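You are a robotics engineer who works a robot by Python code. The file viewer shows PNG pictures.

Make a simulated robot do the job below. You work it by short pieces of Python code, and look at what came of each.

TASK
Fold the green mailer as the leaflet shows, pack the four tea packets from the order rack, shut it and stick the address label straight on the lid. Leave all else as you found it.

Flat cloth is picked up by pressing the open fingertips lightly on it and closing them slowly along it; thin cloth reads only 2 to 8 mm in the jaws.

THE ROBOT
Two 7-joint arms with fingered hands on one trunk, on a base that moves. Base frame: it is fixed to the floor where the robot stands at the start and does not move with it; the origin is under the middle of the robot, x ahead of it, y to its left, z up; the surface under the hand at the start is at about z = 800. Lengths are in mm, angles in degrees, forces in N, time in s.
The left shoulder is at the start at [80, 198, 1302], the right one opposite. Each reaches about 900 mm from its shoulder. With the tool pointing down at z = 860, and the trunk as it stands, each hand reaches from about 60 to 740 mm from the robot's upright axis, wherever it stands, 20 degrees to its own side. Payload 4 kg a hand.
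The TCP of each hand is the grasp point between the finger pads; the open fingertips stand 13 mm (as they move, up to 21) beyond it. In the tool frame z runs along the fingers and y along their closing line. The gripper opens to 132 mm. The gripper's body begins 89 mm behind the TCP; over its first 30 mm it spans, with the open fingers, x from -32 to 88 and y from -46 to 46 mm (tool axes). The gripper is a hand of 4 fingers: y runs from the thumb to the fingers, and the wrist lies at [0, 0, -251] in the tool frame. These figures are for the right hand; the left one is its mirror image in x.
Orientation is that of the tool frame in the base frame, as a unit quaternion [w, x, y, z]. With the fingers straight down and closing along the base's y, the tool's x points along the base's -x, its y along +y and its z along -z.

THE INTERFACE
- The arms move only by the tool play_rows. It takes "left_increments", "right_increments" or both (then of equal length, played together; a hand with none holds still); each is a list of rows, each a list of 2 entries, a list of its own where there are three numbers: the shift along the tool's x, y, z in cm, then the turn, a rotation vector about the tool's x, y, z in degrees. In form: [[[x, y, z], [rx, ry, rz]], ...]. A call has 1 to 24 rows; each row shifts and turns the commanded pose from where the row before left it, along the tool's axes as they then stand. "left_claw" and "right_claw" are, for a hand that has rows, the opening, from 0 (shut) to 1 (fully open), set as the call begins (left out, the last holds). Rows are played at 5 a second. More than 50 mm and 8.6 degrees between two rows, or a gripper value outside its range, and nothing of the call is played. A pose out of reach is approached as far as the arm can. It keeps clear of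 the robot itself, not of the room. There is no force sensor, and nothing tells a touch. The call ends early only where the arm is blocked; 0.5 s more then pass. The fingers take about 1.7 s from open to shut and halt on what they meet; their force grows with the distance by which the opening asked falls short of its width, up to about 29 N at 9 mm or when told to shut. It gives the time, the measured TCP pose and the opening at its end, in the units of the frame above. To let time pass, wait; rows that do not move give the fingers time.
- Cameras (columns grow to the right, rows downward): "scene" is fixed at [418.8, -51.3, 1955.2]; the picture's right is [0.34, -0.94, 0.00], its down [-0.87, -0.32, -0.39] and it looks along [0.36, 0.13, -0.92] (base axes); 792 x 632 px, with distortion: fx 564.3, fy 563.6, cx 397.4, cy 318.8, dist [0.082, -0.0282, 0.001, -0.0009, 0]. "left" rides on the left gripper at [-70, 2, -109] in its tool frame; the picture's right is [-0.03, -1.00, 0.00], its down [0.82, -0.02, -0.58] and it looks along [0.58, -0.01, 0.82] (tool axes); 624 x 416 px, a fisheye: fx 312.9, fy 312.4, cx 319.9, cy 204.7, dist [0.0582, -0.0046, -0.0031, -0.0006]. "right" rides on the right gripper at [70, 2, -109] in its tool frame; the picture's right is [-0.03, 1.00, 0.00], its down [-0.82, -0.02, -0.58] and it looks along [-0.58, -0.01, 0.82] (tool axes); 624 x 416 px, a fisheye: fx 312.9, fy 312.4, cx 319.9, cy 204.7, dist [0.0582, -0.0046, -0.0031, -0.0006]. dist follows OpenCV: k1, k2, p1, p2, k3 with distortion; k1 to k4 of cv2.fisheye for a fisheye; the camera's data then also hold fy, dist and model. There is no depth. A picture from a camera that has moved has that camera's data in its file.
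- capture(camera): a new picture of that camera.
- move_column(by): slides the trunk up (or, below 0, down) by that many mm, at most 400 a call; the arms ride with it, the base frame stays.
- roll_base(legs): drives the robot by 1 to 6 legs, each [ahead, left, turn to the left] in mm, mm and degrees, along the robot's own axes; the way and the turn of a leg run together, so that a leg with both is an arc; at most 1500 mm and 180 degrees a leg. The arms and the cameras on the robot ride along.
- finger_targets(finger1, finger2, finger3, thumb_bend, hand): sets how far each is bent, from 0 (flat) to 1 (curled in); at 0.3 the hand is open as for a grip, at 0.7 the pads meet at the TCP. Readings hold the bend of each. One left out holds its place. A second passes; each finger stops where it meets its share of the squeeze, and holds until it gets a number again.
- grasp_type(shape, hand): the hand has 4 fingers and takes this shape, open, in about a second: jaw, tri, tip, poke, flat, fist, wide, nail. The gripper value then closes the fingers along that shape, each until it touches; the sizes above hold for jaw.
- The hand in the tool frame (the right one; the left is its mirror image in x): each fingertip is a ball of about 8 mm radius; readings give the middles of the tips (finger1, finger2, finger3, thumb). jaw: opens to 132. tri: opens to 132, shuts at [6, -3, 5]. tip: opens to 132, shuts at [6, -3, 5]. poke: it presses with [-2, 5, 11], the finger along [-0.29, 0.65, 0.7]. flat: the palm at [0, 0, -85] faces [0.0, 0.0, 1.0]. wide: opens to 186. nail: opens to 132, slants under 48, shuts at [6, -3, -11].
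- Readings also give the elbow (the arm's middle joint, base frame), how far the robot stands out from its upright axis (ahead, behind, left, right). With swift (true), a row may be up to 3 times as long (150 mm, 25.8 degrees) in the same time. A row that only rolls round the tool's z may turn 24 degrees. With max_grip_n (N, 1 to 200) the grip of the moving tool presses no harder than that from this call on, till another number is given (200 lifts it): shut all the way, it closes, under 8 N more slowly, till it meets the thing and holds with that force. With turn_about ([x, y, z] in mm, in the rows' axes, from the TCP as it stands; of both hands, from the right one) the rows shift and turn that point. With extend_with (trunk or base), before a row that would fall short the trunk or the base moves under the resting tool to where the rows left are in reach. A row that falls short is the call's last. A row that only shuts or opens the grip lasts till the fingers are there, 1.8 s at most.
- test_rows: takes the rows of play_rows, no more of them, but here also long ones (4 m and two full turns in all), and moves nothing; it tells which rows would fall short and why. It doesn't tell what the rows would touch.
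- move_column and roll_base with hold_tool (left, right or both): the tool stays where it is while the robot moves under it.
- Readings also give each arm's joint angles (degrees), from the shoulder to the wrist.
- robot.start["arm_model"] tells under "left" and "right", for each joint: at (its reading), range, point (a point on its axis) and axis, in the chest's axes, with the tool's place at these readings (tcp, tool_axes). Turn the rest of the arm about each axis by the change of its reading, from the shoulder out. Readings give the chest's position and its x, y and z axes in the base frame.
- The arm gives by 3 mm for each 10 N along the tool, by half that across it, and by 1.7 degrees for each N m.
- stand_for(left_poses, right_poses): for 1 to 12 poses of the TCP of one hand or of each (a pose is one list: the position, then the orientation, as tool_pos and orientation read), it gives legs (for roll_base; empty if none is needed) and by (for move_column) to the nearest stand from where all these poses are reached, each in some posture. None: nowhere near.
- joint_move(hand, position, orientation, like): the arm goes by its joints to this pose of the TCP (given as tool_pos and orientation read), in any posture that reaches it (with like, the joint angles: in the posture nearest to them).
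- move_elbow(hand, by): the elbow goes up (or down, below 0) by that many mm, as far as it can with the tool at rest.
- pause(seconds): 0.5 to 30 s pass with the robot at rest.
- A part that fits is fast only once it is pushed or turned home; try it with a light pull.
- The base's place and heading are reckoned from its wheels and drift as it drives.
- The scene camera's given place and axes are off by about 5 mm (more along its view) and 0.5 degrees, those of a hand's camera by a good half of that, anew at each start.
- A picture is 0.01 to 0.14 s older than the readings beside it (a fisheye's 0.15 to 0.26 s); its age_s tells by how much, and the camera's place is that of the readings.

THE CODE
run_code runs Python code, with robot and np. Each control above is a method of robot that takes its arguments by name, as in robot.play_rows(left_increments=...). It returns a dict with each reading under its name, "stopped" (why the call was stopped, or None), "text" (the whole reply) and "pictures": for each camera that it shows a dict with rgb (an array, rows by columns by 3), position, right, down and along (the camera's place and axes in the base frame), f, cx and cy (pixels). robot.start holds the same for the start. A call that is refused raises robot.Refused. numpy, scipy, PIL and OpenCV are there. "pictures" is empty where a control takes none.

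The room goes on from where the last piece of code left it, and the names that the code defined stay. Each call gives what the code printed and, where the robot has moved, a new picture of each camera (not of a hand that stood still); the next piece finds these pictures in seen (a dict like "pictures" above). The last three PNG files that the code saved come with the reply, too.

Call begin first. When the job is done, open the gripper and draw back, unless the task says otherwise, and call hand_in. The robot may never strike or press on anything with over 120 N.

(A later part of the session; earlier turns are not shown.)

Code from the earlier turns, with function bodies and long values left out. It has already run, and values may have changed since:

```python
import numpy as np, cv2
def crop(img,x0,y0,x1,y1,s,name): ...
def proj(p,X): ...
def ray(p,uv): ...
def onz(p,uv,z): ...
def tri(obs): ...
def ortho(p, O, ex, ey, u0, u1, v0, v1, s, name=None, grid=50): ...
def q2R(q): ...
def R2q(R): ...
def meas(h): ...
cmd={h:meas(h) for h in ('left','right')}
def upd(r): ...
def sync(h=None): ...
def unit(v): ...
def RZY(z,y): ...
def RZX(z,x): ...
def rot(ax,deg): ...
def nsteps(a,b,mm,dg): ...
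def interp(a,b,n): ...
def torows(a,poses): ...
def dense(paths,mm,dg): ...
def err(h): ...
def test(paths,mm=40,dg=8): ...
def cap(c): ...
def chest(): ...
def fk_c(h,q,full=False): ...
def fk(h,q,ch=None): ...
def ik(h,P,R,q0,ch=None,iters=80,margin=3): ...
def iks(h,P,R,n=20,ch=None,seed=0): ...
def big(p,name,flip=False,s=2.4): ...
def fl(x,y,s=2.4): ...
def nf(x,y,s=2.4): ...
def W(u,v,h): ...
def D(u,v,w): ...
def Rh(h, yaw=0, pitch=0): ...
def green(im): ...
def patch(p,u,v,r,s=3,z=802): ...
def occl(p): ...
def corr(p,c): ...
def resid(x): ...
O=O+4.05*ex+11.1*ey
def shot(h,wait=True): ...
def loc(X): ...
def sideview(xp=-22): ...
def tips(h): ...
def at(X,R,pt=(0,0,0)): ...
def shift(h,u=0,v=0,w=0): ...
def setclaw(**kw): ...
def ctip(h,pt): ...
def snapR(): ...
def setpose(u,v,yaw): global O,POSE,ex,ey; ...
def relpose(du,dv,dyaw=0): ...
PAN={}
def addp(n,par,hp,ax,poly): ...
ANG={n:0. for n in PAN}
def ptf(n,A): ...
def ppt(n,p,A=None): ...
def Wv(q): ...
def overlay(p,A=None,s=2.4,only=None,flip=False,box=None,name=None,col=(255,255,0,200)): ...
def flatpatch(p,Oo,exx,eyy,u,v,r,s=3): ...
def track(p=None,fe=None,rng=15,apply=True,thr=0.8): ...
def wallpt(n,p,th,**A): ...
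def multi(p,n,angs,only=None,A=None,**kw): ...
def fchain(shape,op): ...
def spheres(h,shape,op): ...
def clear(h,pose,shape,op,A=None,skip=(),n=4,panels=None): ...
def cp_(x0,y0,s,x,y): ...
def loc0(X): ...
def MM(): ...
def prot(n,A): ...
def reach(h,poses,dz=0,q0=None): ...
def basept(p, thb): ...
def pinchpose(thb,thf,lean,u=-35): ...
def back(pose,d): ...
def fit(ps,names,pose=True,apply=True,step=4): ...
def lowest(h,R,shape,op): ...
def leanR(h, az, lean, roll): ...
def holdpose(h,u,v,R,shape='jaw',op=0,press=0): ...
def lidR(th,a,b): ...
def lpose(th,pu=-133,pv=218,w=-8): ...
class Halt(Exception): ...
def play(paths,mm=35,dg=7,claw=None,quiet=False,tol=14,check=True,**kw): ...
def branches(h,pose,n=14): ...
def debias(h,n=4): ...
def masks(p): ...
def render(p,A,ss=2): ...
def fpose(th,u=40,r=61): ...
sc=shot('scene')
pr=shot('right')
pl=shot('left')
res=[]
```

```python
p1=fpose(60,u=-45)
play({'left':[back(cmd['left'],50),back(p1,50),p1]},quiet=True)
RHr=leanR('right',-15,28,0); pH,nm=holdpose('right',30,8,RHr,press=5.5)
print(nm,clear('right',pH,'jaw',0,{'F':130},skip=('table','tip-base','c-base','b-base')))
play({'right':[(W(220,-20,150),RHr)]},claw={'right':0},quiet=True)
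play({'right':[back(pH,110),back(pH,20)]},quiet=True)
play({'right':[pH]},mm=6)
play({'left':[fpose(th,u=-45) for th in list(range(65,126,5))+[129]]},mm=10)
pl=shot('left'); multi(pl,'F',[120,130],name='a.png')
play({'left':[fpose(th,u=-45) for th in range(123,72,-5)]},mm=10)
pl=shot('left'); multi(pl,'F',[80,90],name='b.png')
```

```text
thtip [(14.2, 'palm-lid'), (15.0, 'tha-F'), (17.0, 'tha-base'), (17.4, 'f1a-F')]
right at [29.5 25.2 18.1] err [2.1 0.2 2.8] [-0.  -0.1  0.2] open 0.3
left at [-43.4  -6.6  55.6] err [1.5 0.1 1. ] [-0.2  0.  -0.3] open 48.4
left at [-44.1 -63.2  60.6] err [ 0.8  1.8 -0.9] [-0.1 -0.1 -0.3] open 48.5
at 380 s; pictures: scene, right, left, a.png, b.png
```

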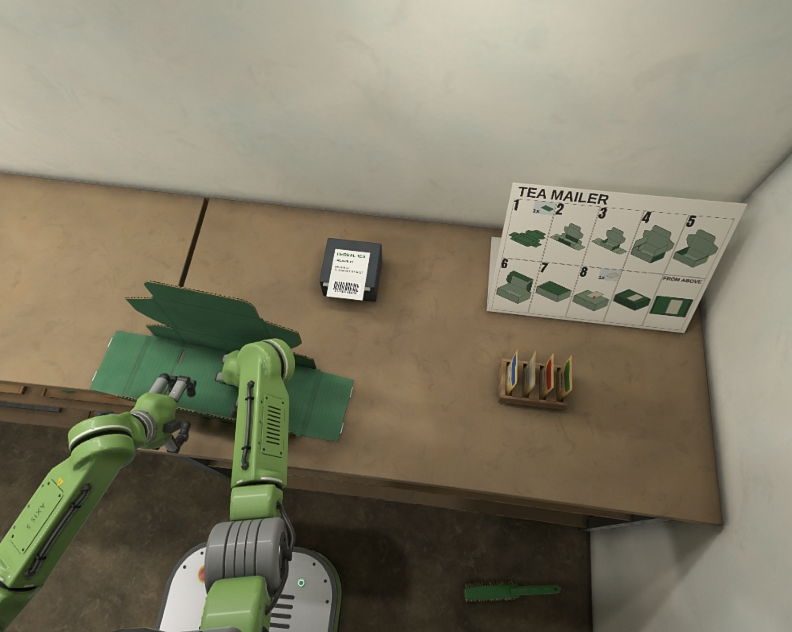

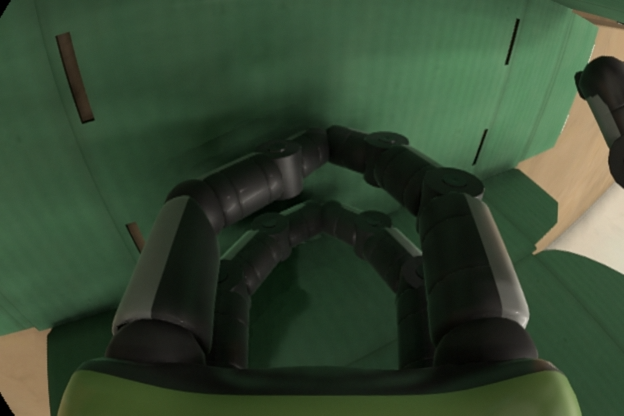

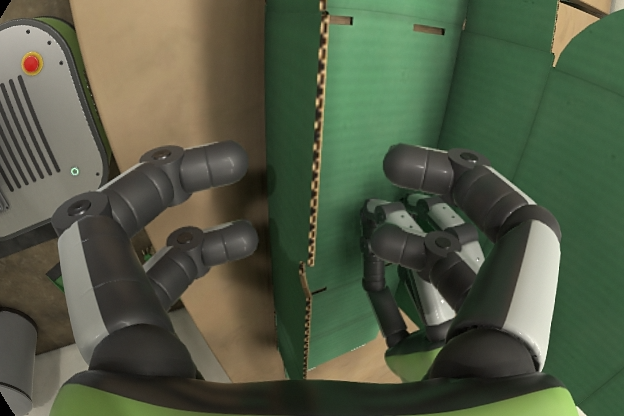

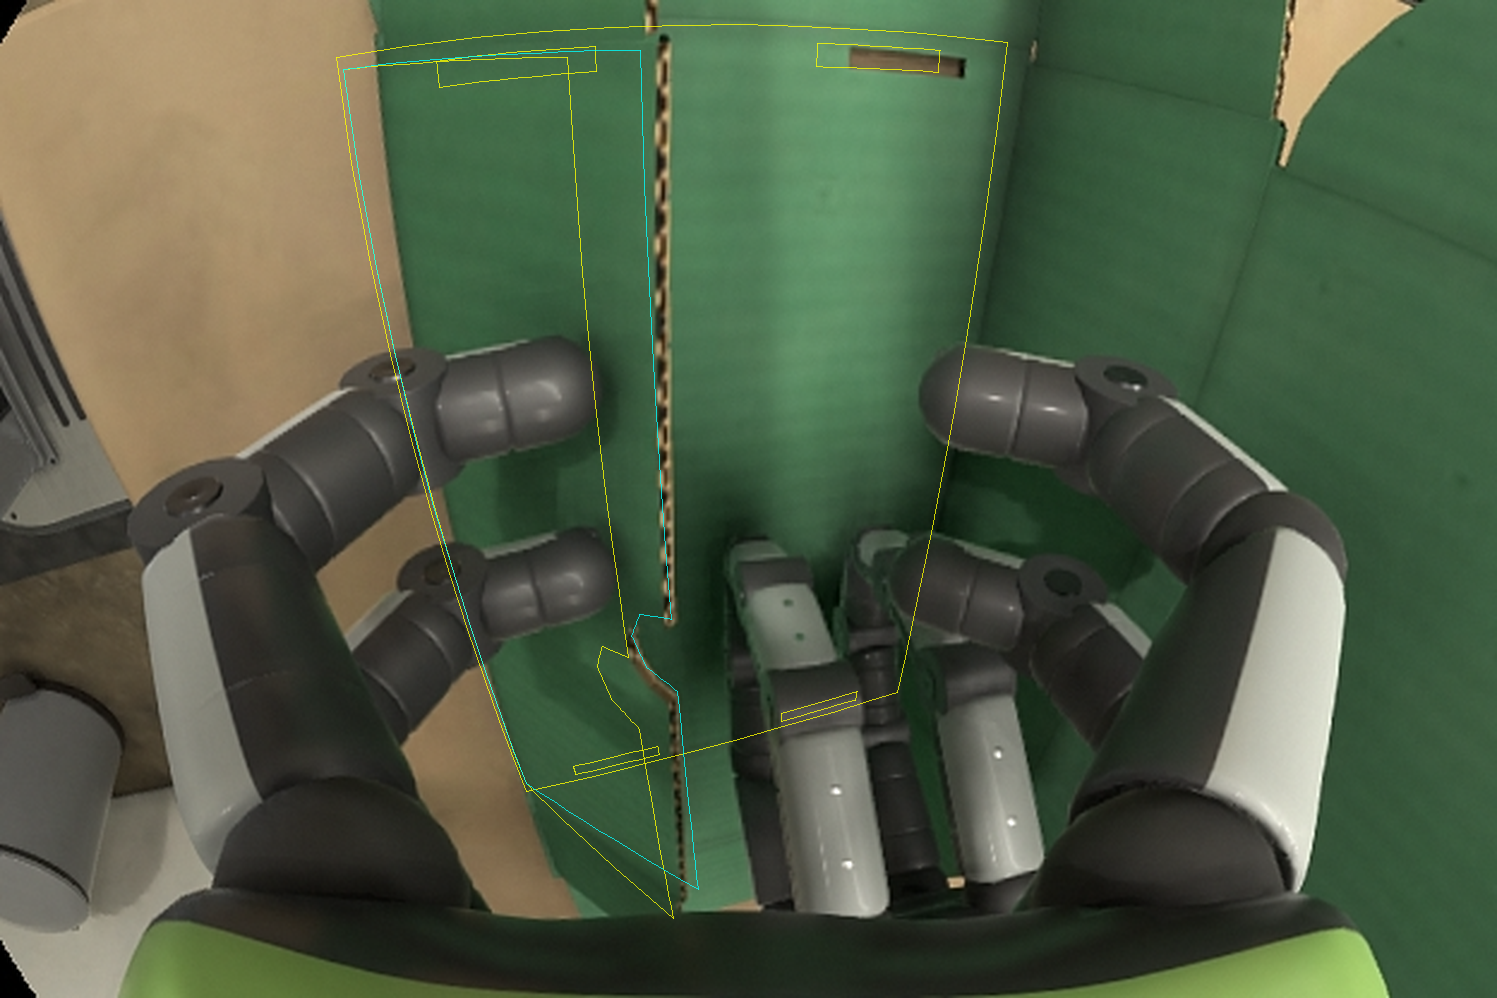

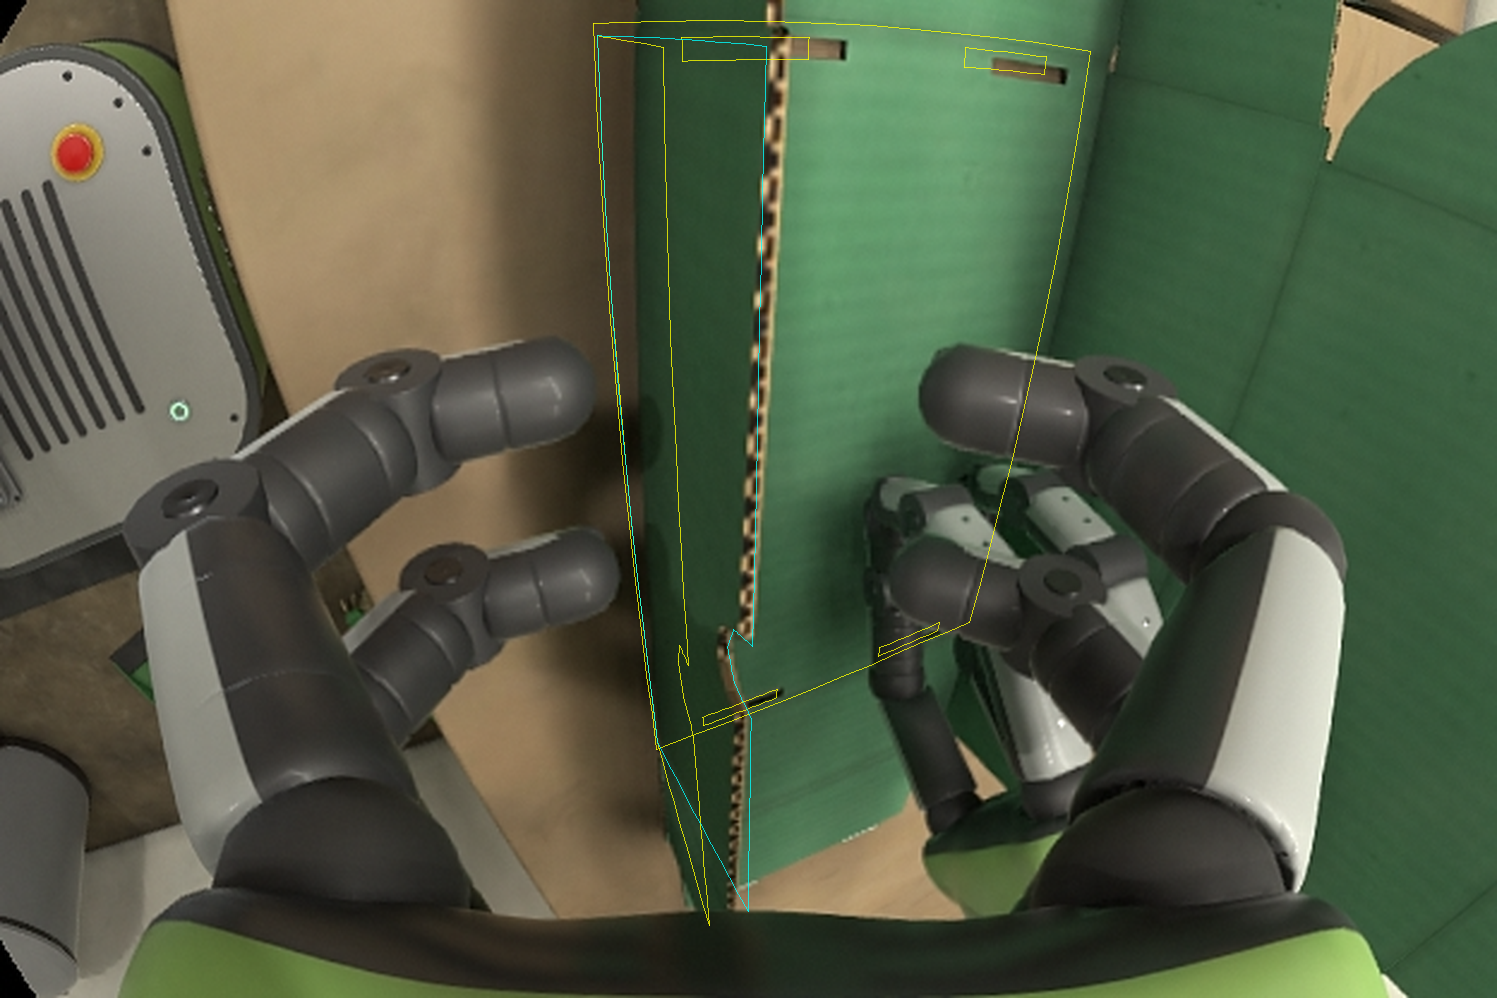

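```python
sc=shot('scene'); relpose(0,5,-1.7); ANG['F']=84
fit([sc],[],pose=True); multi(pl,'F',[80,90],name='a.png')
play({'right':[shift('right',0,0,-2)]})
play({'left':[fpose(th,u=-45) for th in list(range(80,126,5))+[130]]},mm=10)
pl=shot('left'); multi(pl,'F',[120,130],name='b.png')
play({'left':[fpose(th,u=-45) for th in range(123,72,-5)]},mm=10)
pl=shot('left'); sc=shot('scene'); fit([sc],[],pose=True); multi(pl,'F',[80,90],name='c.png')
```

```text
fit {'u': (10.0, 0.4), 'v': (-34.0, 0.2), 'yaw': (-9.2, 0.1)}
right at [26.8 16.7 17.7] err [1.6 1.8 4.4] [ 0.1 -0.1  0. ] open 0.3
left at [-44.5  -6.   53.6] err [ 0.5 -0.2 -0.4] [ 0.   0.3 -0.3] open 48.1
left at [-44.8 -65.   61.8] err [ 0.2 -0.   0.3] [-0.1 -0.3 -0.1] open 48.5
fit {'u': (10.2, 0.4), 'v': (-31.5, 0.3), 'yaw': (-10.0, 0.1)}
at 387 s; pictures: scene, left, a.png, b.png, c.png
```

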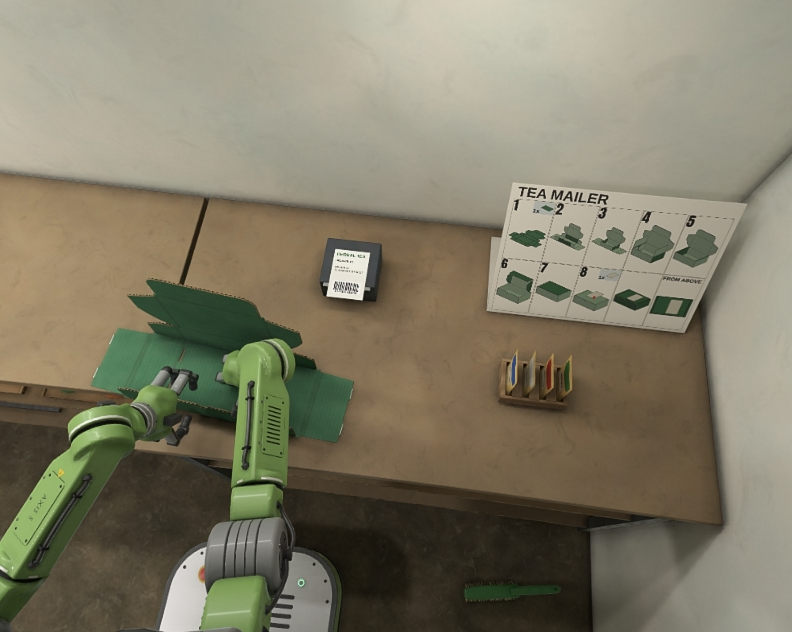

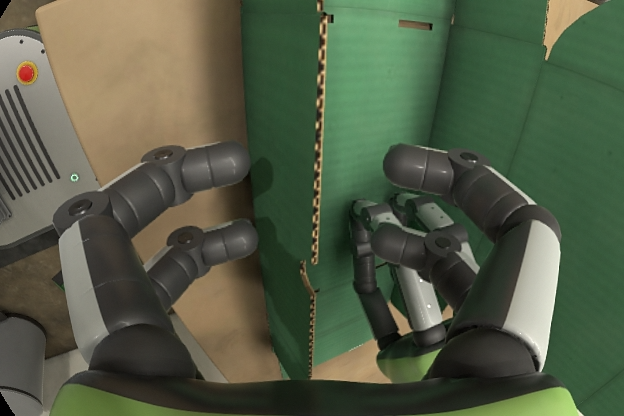

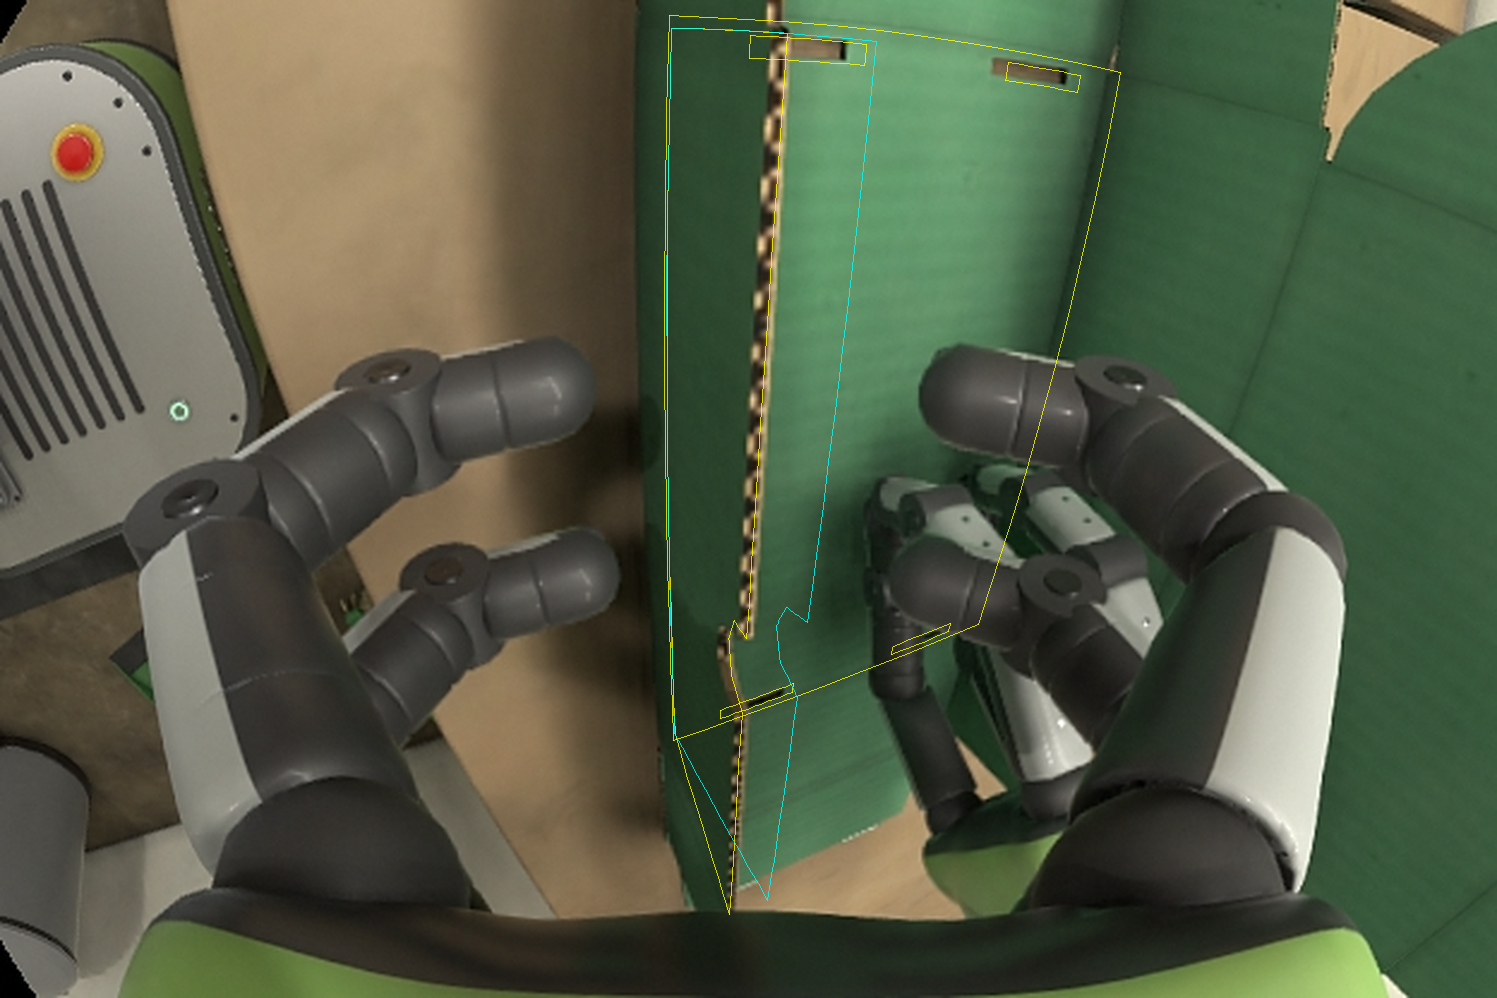

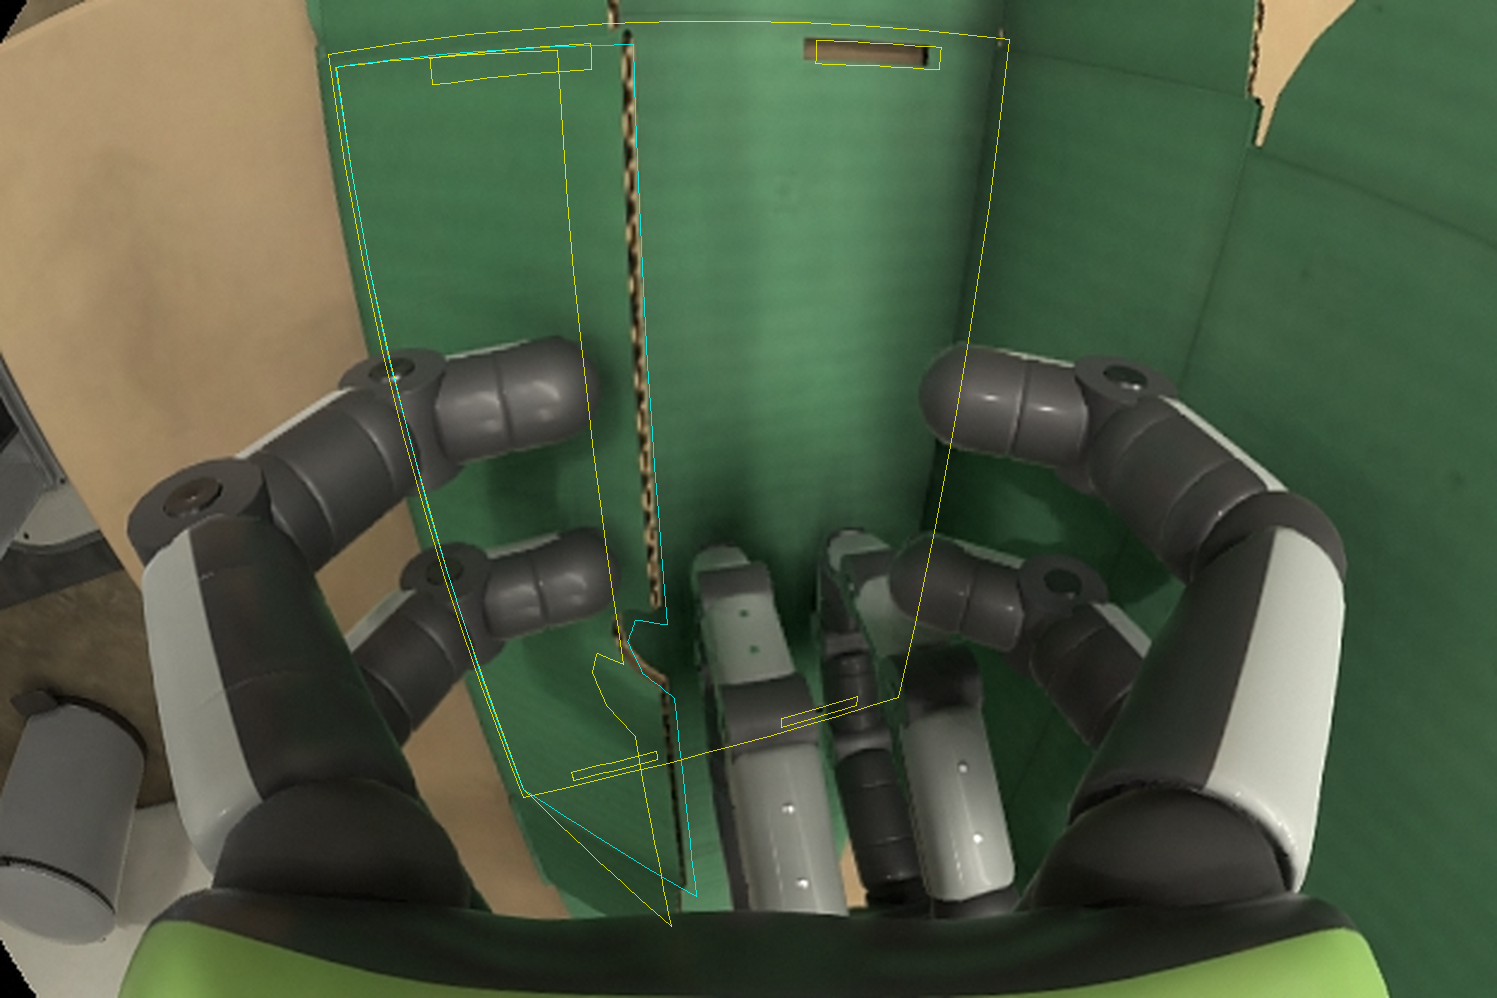

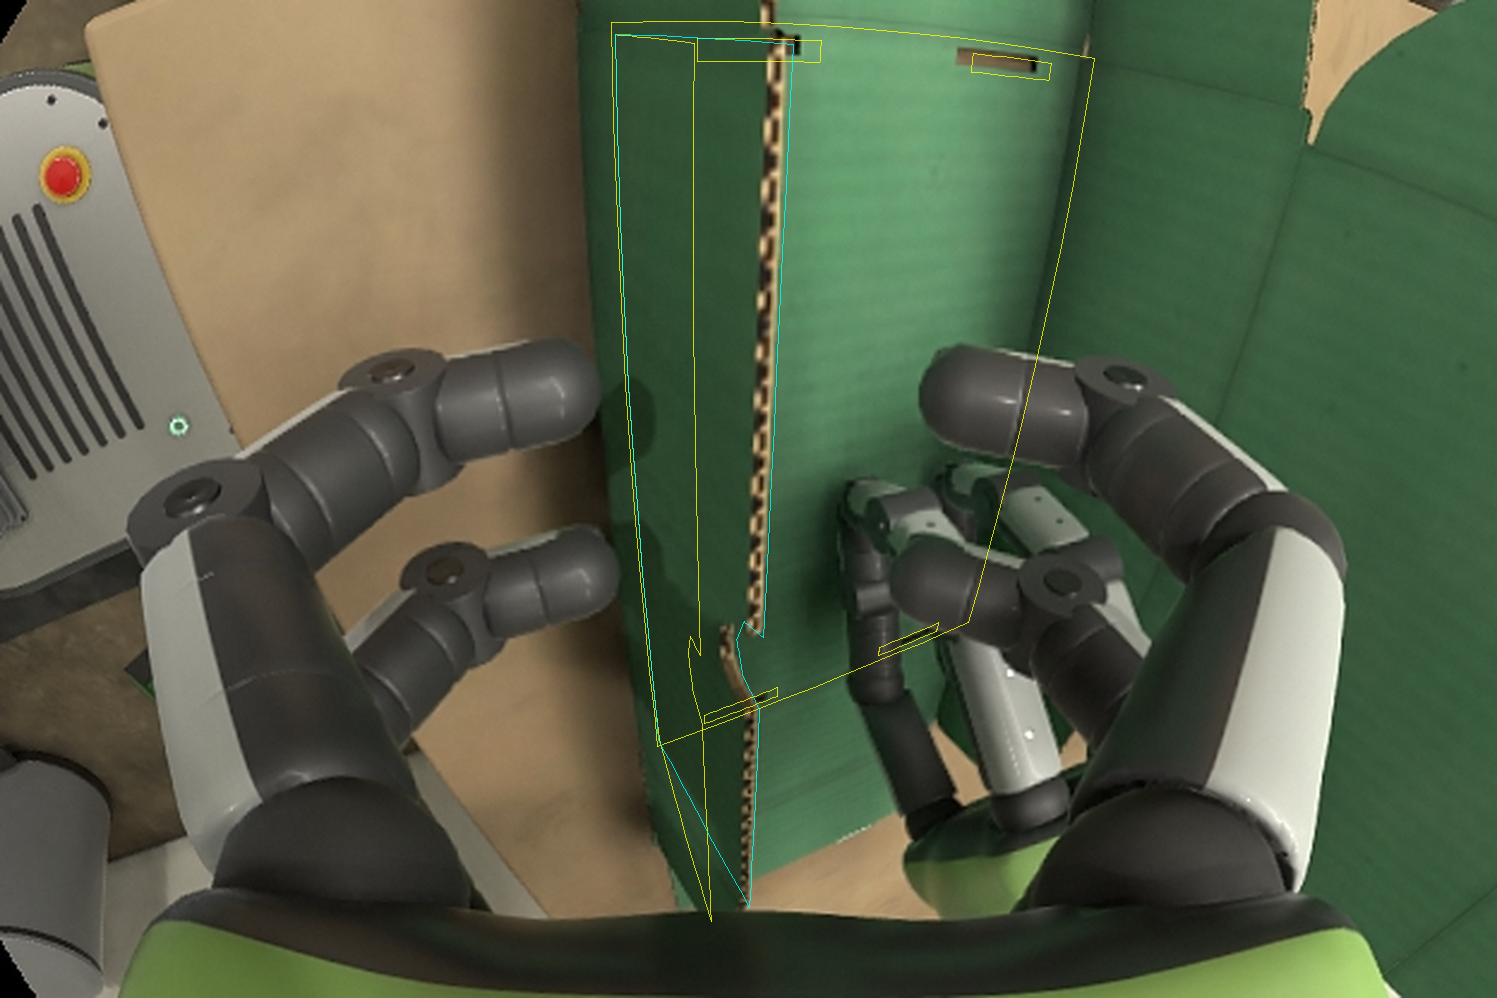

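```python
RL=leanR('left',180,20,-90)
play({'left':[back(cmd['left'],60),(W(-200,-60,150),RL),(W(-230,0,130),RL)],'right':[shift('right',0,0,10),back(cmd['right'],120),(W(230,0,130),leanR('right',0,20,90))]})
upd(robot.grasp_type(shape='jaw',hand='left')); setclaw(right=1); upd(robot.pause(seconds=1))
sc=shot('scene'); pr=shot('right'); pl=shot('left'); ANG['F']=92
fit([sc,pr,pl],['B','F','lid'])
overlay(sc,s=4,box=(50,260,400,510),name='a.png'); overlay(pl,name='b.png'); overlay(pr,name='c.png')
```

```text
left at [-229.5   -0.4  129.1] err [ 0.5 -0.4 -0.9] [-0.1 -0.1 -0.1] open 48.5
right at [229.9  -1.1 128.6] err [-0.1 -1.1 -1.4] [-0.2  0.2 -0.2] open 0.3
fit {'B': (87.2, 0.1), 'F': (95.5, 0.4), 'lid': (0.1, 0.1), 'u': (9.6, 0.2), 'v': (-36.8, 0.2), 'yaw': (-10.0, 0.1)}
at 396 s; pictures: scene, right, left, a.png, b.png, c.png
```

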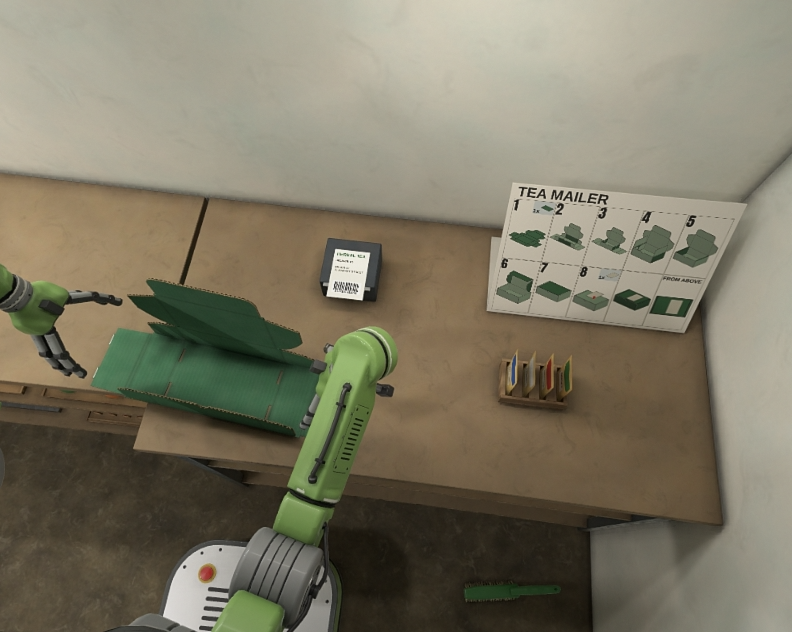

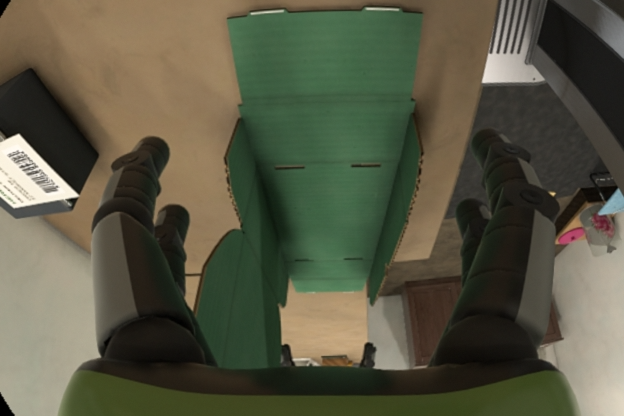

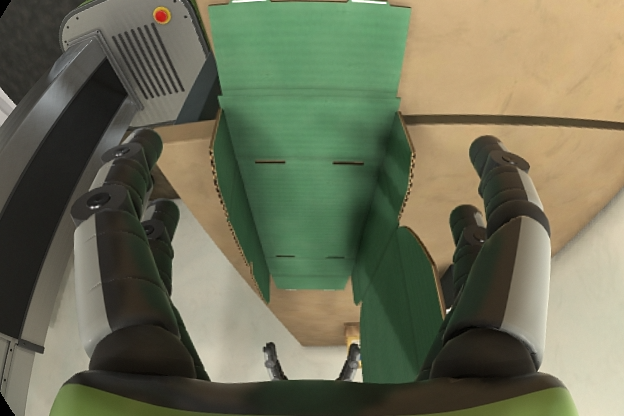

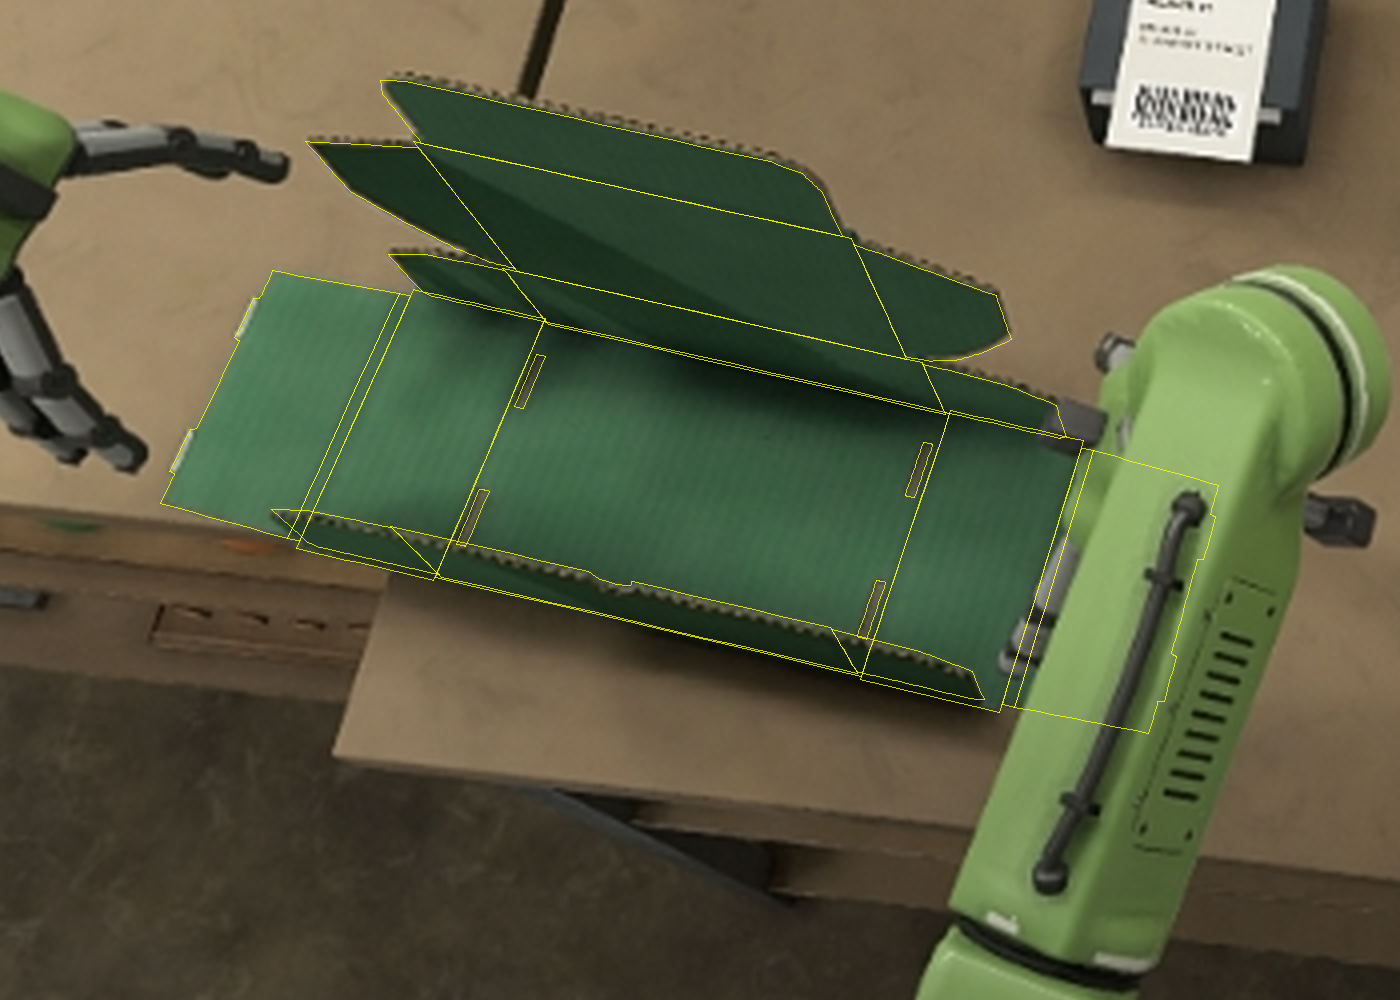

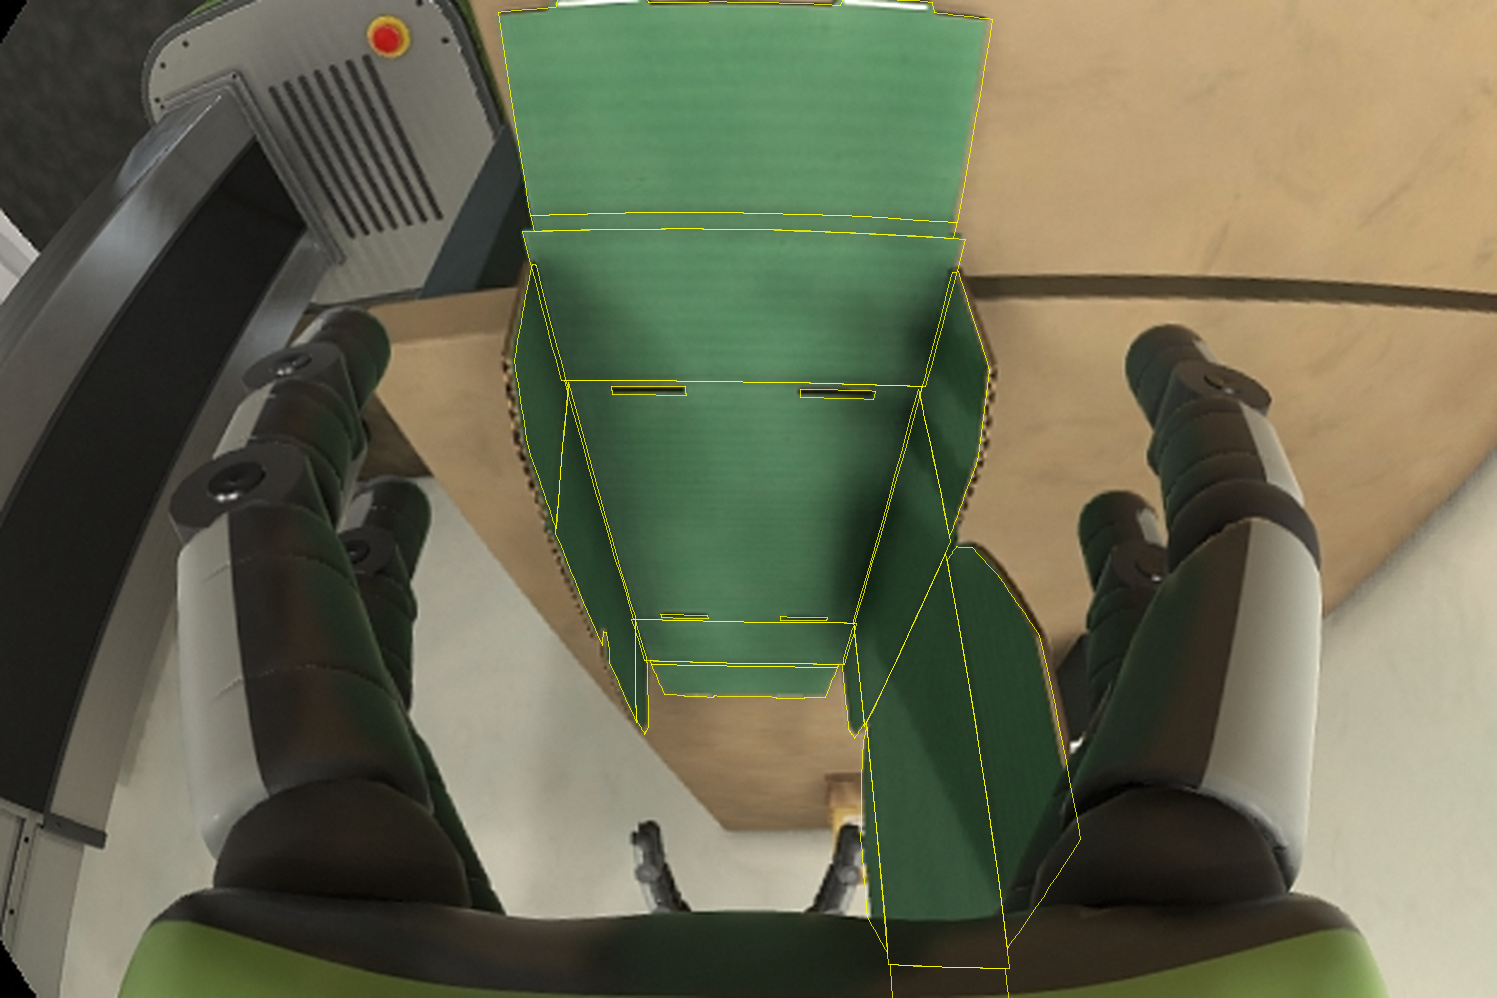

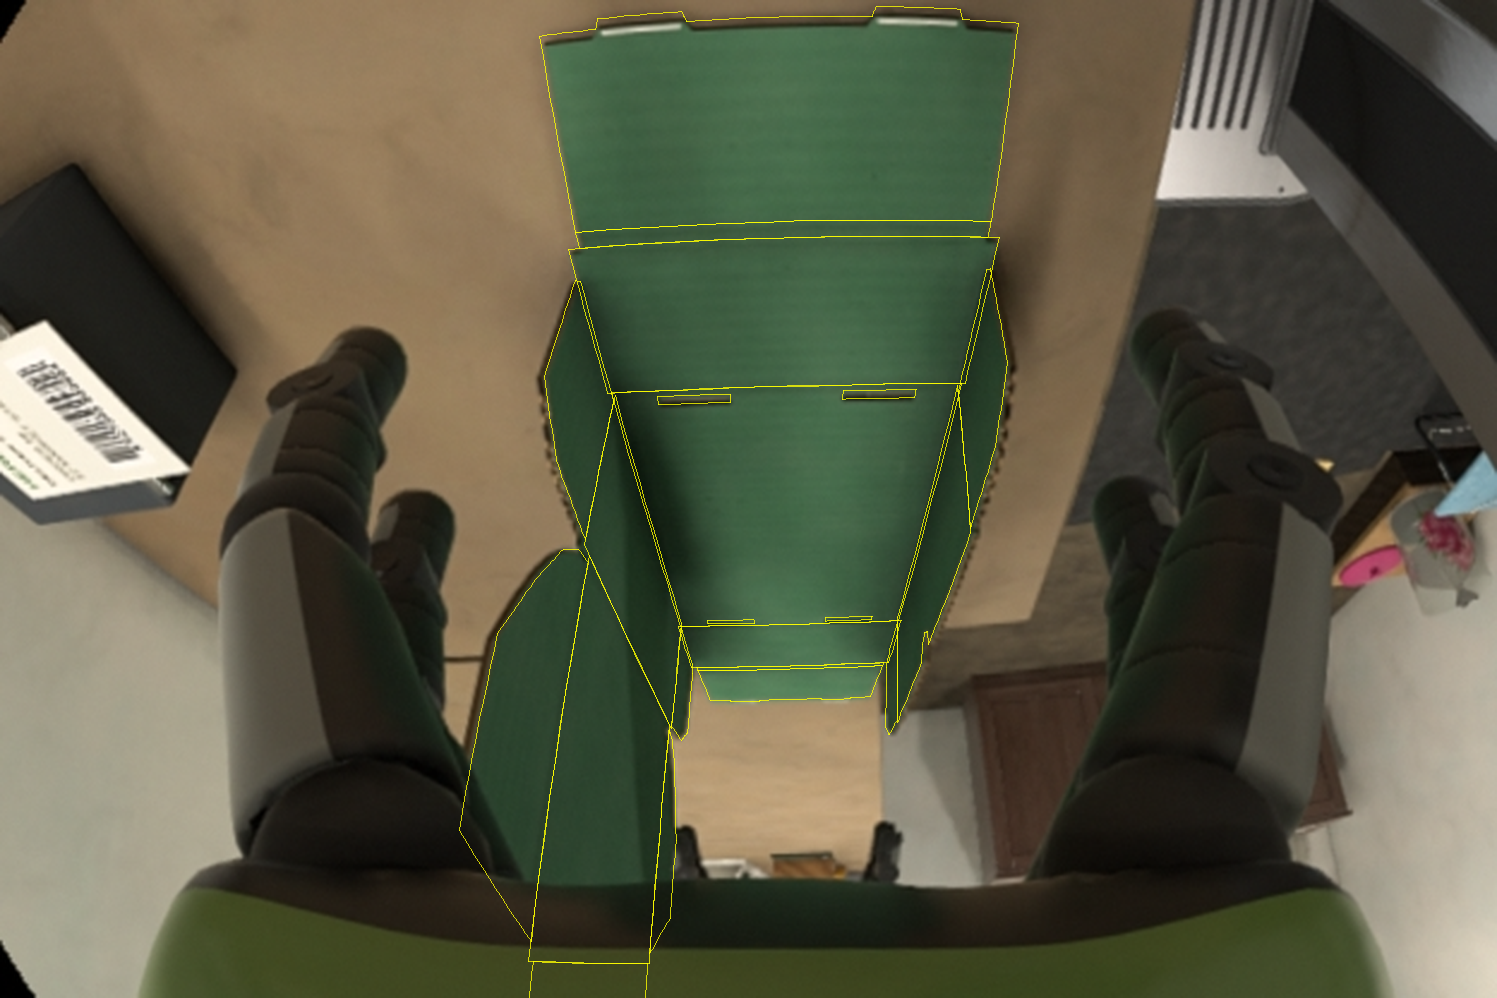

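```python
ANG.update(F=93.5,B=87.5,lid=0)
def hs_(h,pose,shape,op):
    S_,N=spheres(h,shape,op); X=pose[0]+S_[:,:3]@pose[1].T; d0=X-np.array([O[0],O[1],800.]); return d0@MM(),S_[:,3],N
def touch(h,pn,A,p,R,pt,shape='jaw',op=0,side=-1,gap=0):
    # hand with tool point pt over the panel point p, backed off along the normal until it just touches
    Rp,t=ptf(pn,{**ANG,**A}); n=Rp[:,2]*side; X=Rp@np.array([p[0],p[1],1.])+t; poly=PAN[pn][3][:,:2].astype(np.float32)
    Q,r,N=hs_(h,at(Wv(X),R,pt),shape,op); L=(Q-t)@Rp; need=-1e9; who=None
    for k in range(len(L)):
        dd=max(0,-cv2.pointPolygonTest(poly,(float(L[k,0]),float(L[k,1])),True))
        if dd<r[k]:
            s=np.sqrt(r[k]**2-dd**2)+1.2-side*(L[k,2]-1)
            if s>need: need,who=s,N[k]
    return at(Wv(X+n*(need+gap)),R,pt),who,need
def earpose(ear,ph,gap=0):
    s=1 if ear[1]=='R' else -1; h='right' if s>0 else 'left'; f=-1 if ear[0]=='F' else 1
    r=np.interp(ph,[0,70],[58,42]); lean=np.interp(ph,[0,60,130],[42,35,30]) if f>0 else np.interp(ph,[0,130],[25,30])
    az=np.interp(ph,[20,90],[0,-15]) if f>0 else -10
    R=leanR(h,az if s>0 else 180-az,lean,0)
    return touch(h,ear,{ear:ph},(s*(110+r),f*(71.5+38)),R,(0,0,5),gap=gap)
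for ear in ('FL','BL'):
    for ph in (0,20,45,70,90,110,130):
        pose,who,need=earpose(ear,ph)
        print(ear,ph,who,round(need,1),loc(pose[0]),clear('left',pose,'jaw',0,{ear:ph},skip=('-'+ear,),n=2))
```

```text
FL 0 f3tip 27.3 [-170.1  -96.8   45.1] [(29.8, 'f3tip-OL'), (30.9, 'f3c-OL')]
FL 20 f2b 29.8 [-172.5  -79.3   44. ] [(28.3, 'f3tip-OL'), (29.3, 'f3c-OL')]
FL 45 f2b 31.3 [-168.1  -58.    42.7] [(24.3, 'thtip-OL'), (25.2, 'thc-OL')]
FL 70 f2b 28.7 [-153.7  -40.    41.5] [(18.6, 'f1b-F'), (22.8, 'f1a-F')]
FL 90 f1b 24.8 [-137.2  -27.7   40.8] [(12.1, 'f1b-F'), (16.4, 'f1a-F')]
FL 110 f1b 30.7 [-126.9  -19.7   40.2] [(17.0, 'f1b-F'), (19.6, 'f1a-F')]
FL 130 f1b 34.6 [-112.   -15.3   39.9] [(21.1, 'thtip-OL'), (21.1, 'thtip-base')]
BL 0 f1b 29.2 [-171.3  102.3   41.4] [(16.0, 'f1a-WL'), (20.1, 'f1b-WL')]
BL 20 f1b 31.4 [-174.1   84.4   42.3] [(16.7, 'f1a-WL'), (20.9, 'f1b-WL')]
BL 45 f1b 32.4 [-169.6   62.    43.4] [(8.4, 'f2a-WL'), (13.5, 'f2b-WL')]
BL 70 f1b 29.3 [-154.6   43.2   44.4] [(9.3, 'f2a-WL'), (10.7, 'f2b-WL')]
BL 90 f1b 23.9 [-136.5   30.5   45. ] [(20.1, 'f2b-B'), (20.7, 'f2b-WL')]
BL 110 f2b 27.2 [-123.7   23.8   45.4] [(23.1, 'f2tip-B'), (23.6, 'f2c-B')]
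BL 130 f2b 29.9 [-108.3   21.2   45.5] [(23.0, 'palm-WL'), (24.4, 'f3tip-B')]
at 396 s; pictures: none, as the robot has not moved
```

```python
def earpose(ear,ph,gap=0):
    s=1 if ear[1]=='R' else -1; h='right' if s>0 else 'left'; f=-1 if ear[0]=='F' else 1
    r=np.interp(ph,[0,70],[60,44]); lean=44
    az=np.interp(ph,[20,90],[0,-12]) if f>0 else -8
    R=leanR(h,az if s>0 else 180-az,lean,0)
    return touch(h,ear,{ear:ph},(s*(110+r),f*(71.5+36)),R,(0,0,5),gap=gap)
for ear in ('FL','BL'):
    print([(ph,earpose(ear,ph)[1],clear('left',earpose(ear,ph)[0],'jaw',0,{ear:ph},skip=('-'+ear,),n=1)) for ph in (0,45,70,90,128)])
RHr=leanR('right',-12,28,0); pH,nm=holdpose('right',10,-12,RHr,press=6)
print(clear('right',pH,'jaw',0,skip=('table','tip-base','c-base','b-base')))
p0=earpose('FL',0,gap=10)[0]
play({'right':[(W(220,-30,160),RHr),back(pH,120)],'left':[(W(-240,-70,130),p0[1]),back(p0,60)]},claw={'left':0,'right':0},quiet=True)
play({'right':[back(pH,20)],'left':[p0]},quiet=True)
play({'right':[pH]},mm=6)
play({'left':[earpose('FL',ph)[0] for ph in list(range(0,121,8))+[125]]},mm=10)
pl=shot('left'); multi(pl,'FL',[115,125],name='a.png')
play({'left':[earpose('FL',ph)[0] for ph in range(115,59,-10)]},mm=12)
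pl=shot('left'); sc=shot('scene'); multi(pl,'FL',[80,90,100],name='b.png'); multi(sc,'FL',[80,90,100],s=7,box=(80,320,260,450),name='c.png')
```

```text
[(0, 'f3tip', [(23.7, 'f3b-IL')]), (45, 'f2b', [(15.9, 'thb-OL')]), (70, 'f2b', [(14.9, 'thb-OL')]), (90, 'f1b', [(14.3, 'thb-OL')]), (128, 'f1b', [(13.7, 'thb-OL')])]
[(0, 'f1b', [(19.3, 'f3b-table')]), (45, 'f1b', [(15.4, 'f2a-WL')]), (70, 'f1b', [(14.8, 'f2a-WL')]), (90, 'f1b', [(18.2, 'thb-OL')]), (128, 'f2b', [(18.5, 'thb-OL')])]
[(16.3, 'tha-base'), (18.2, 'cam-F'), (19.9, 'f3a-base'), (29.7, 'palm-F')]
right at [ 8.9  5.4 17.4] err [1.5 0.1 3. ] [0.1 0.3 0.1] open 0.0
left at [-113.3  -16.7   35.4] err [-0.8  0.1 -1.9] [-0.5 -0.1 -0. ] open 0.0
left at [-153.1  -40.1   37.2] err [ 0.3 -1.4 -1.4] [-0.3 -0.2 -0.1] open 0.0
at 410 s; pictures: scene, right, left, a.png, b.png, c.png
```

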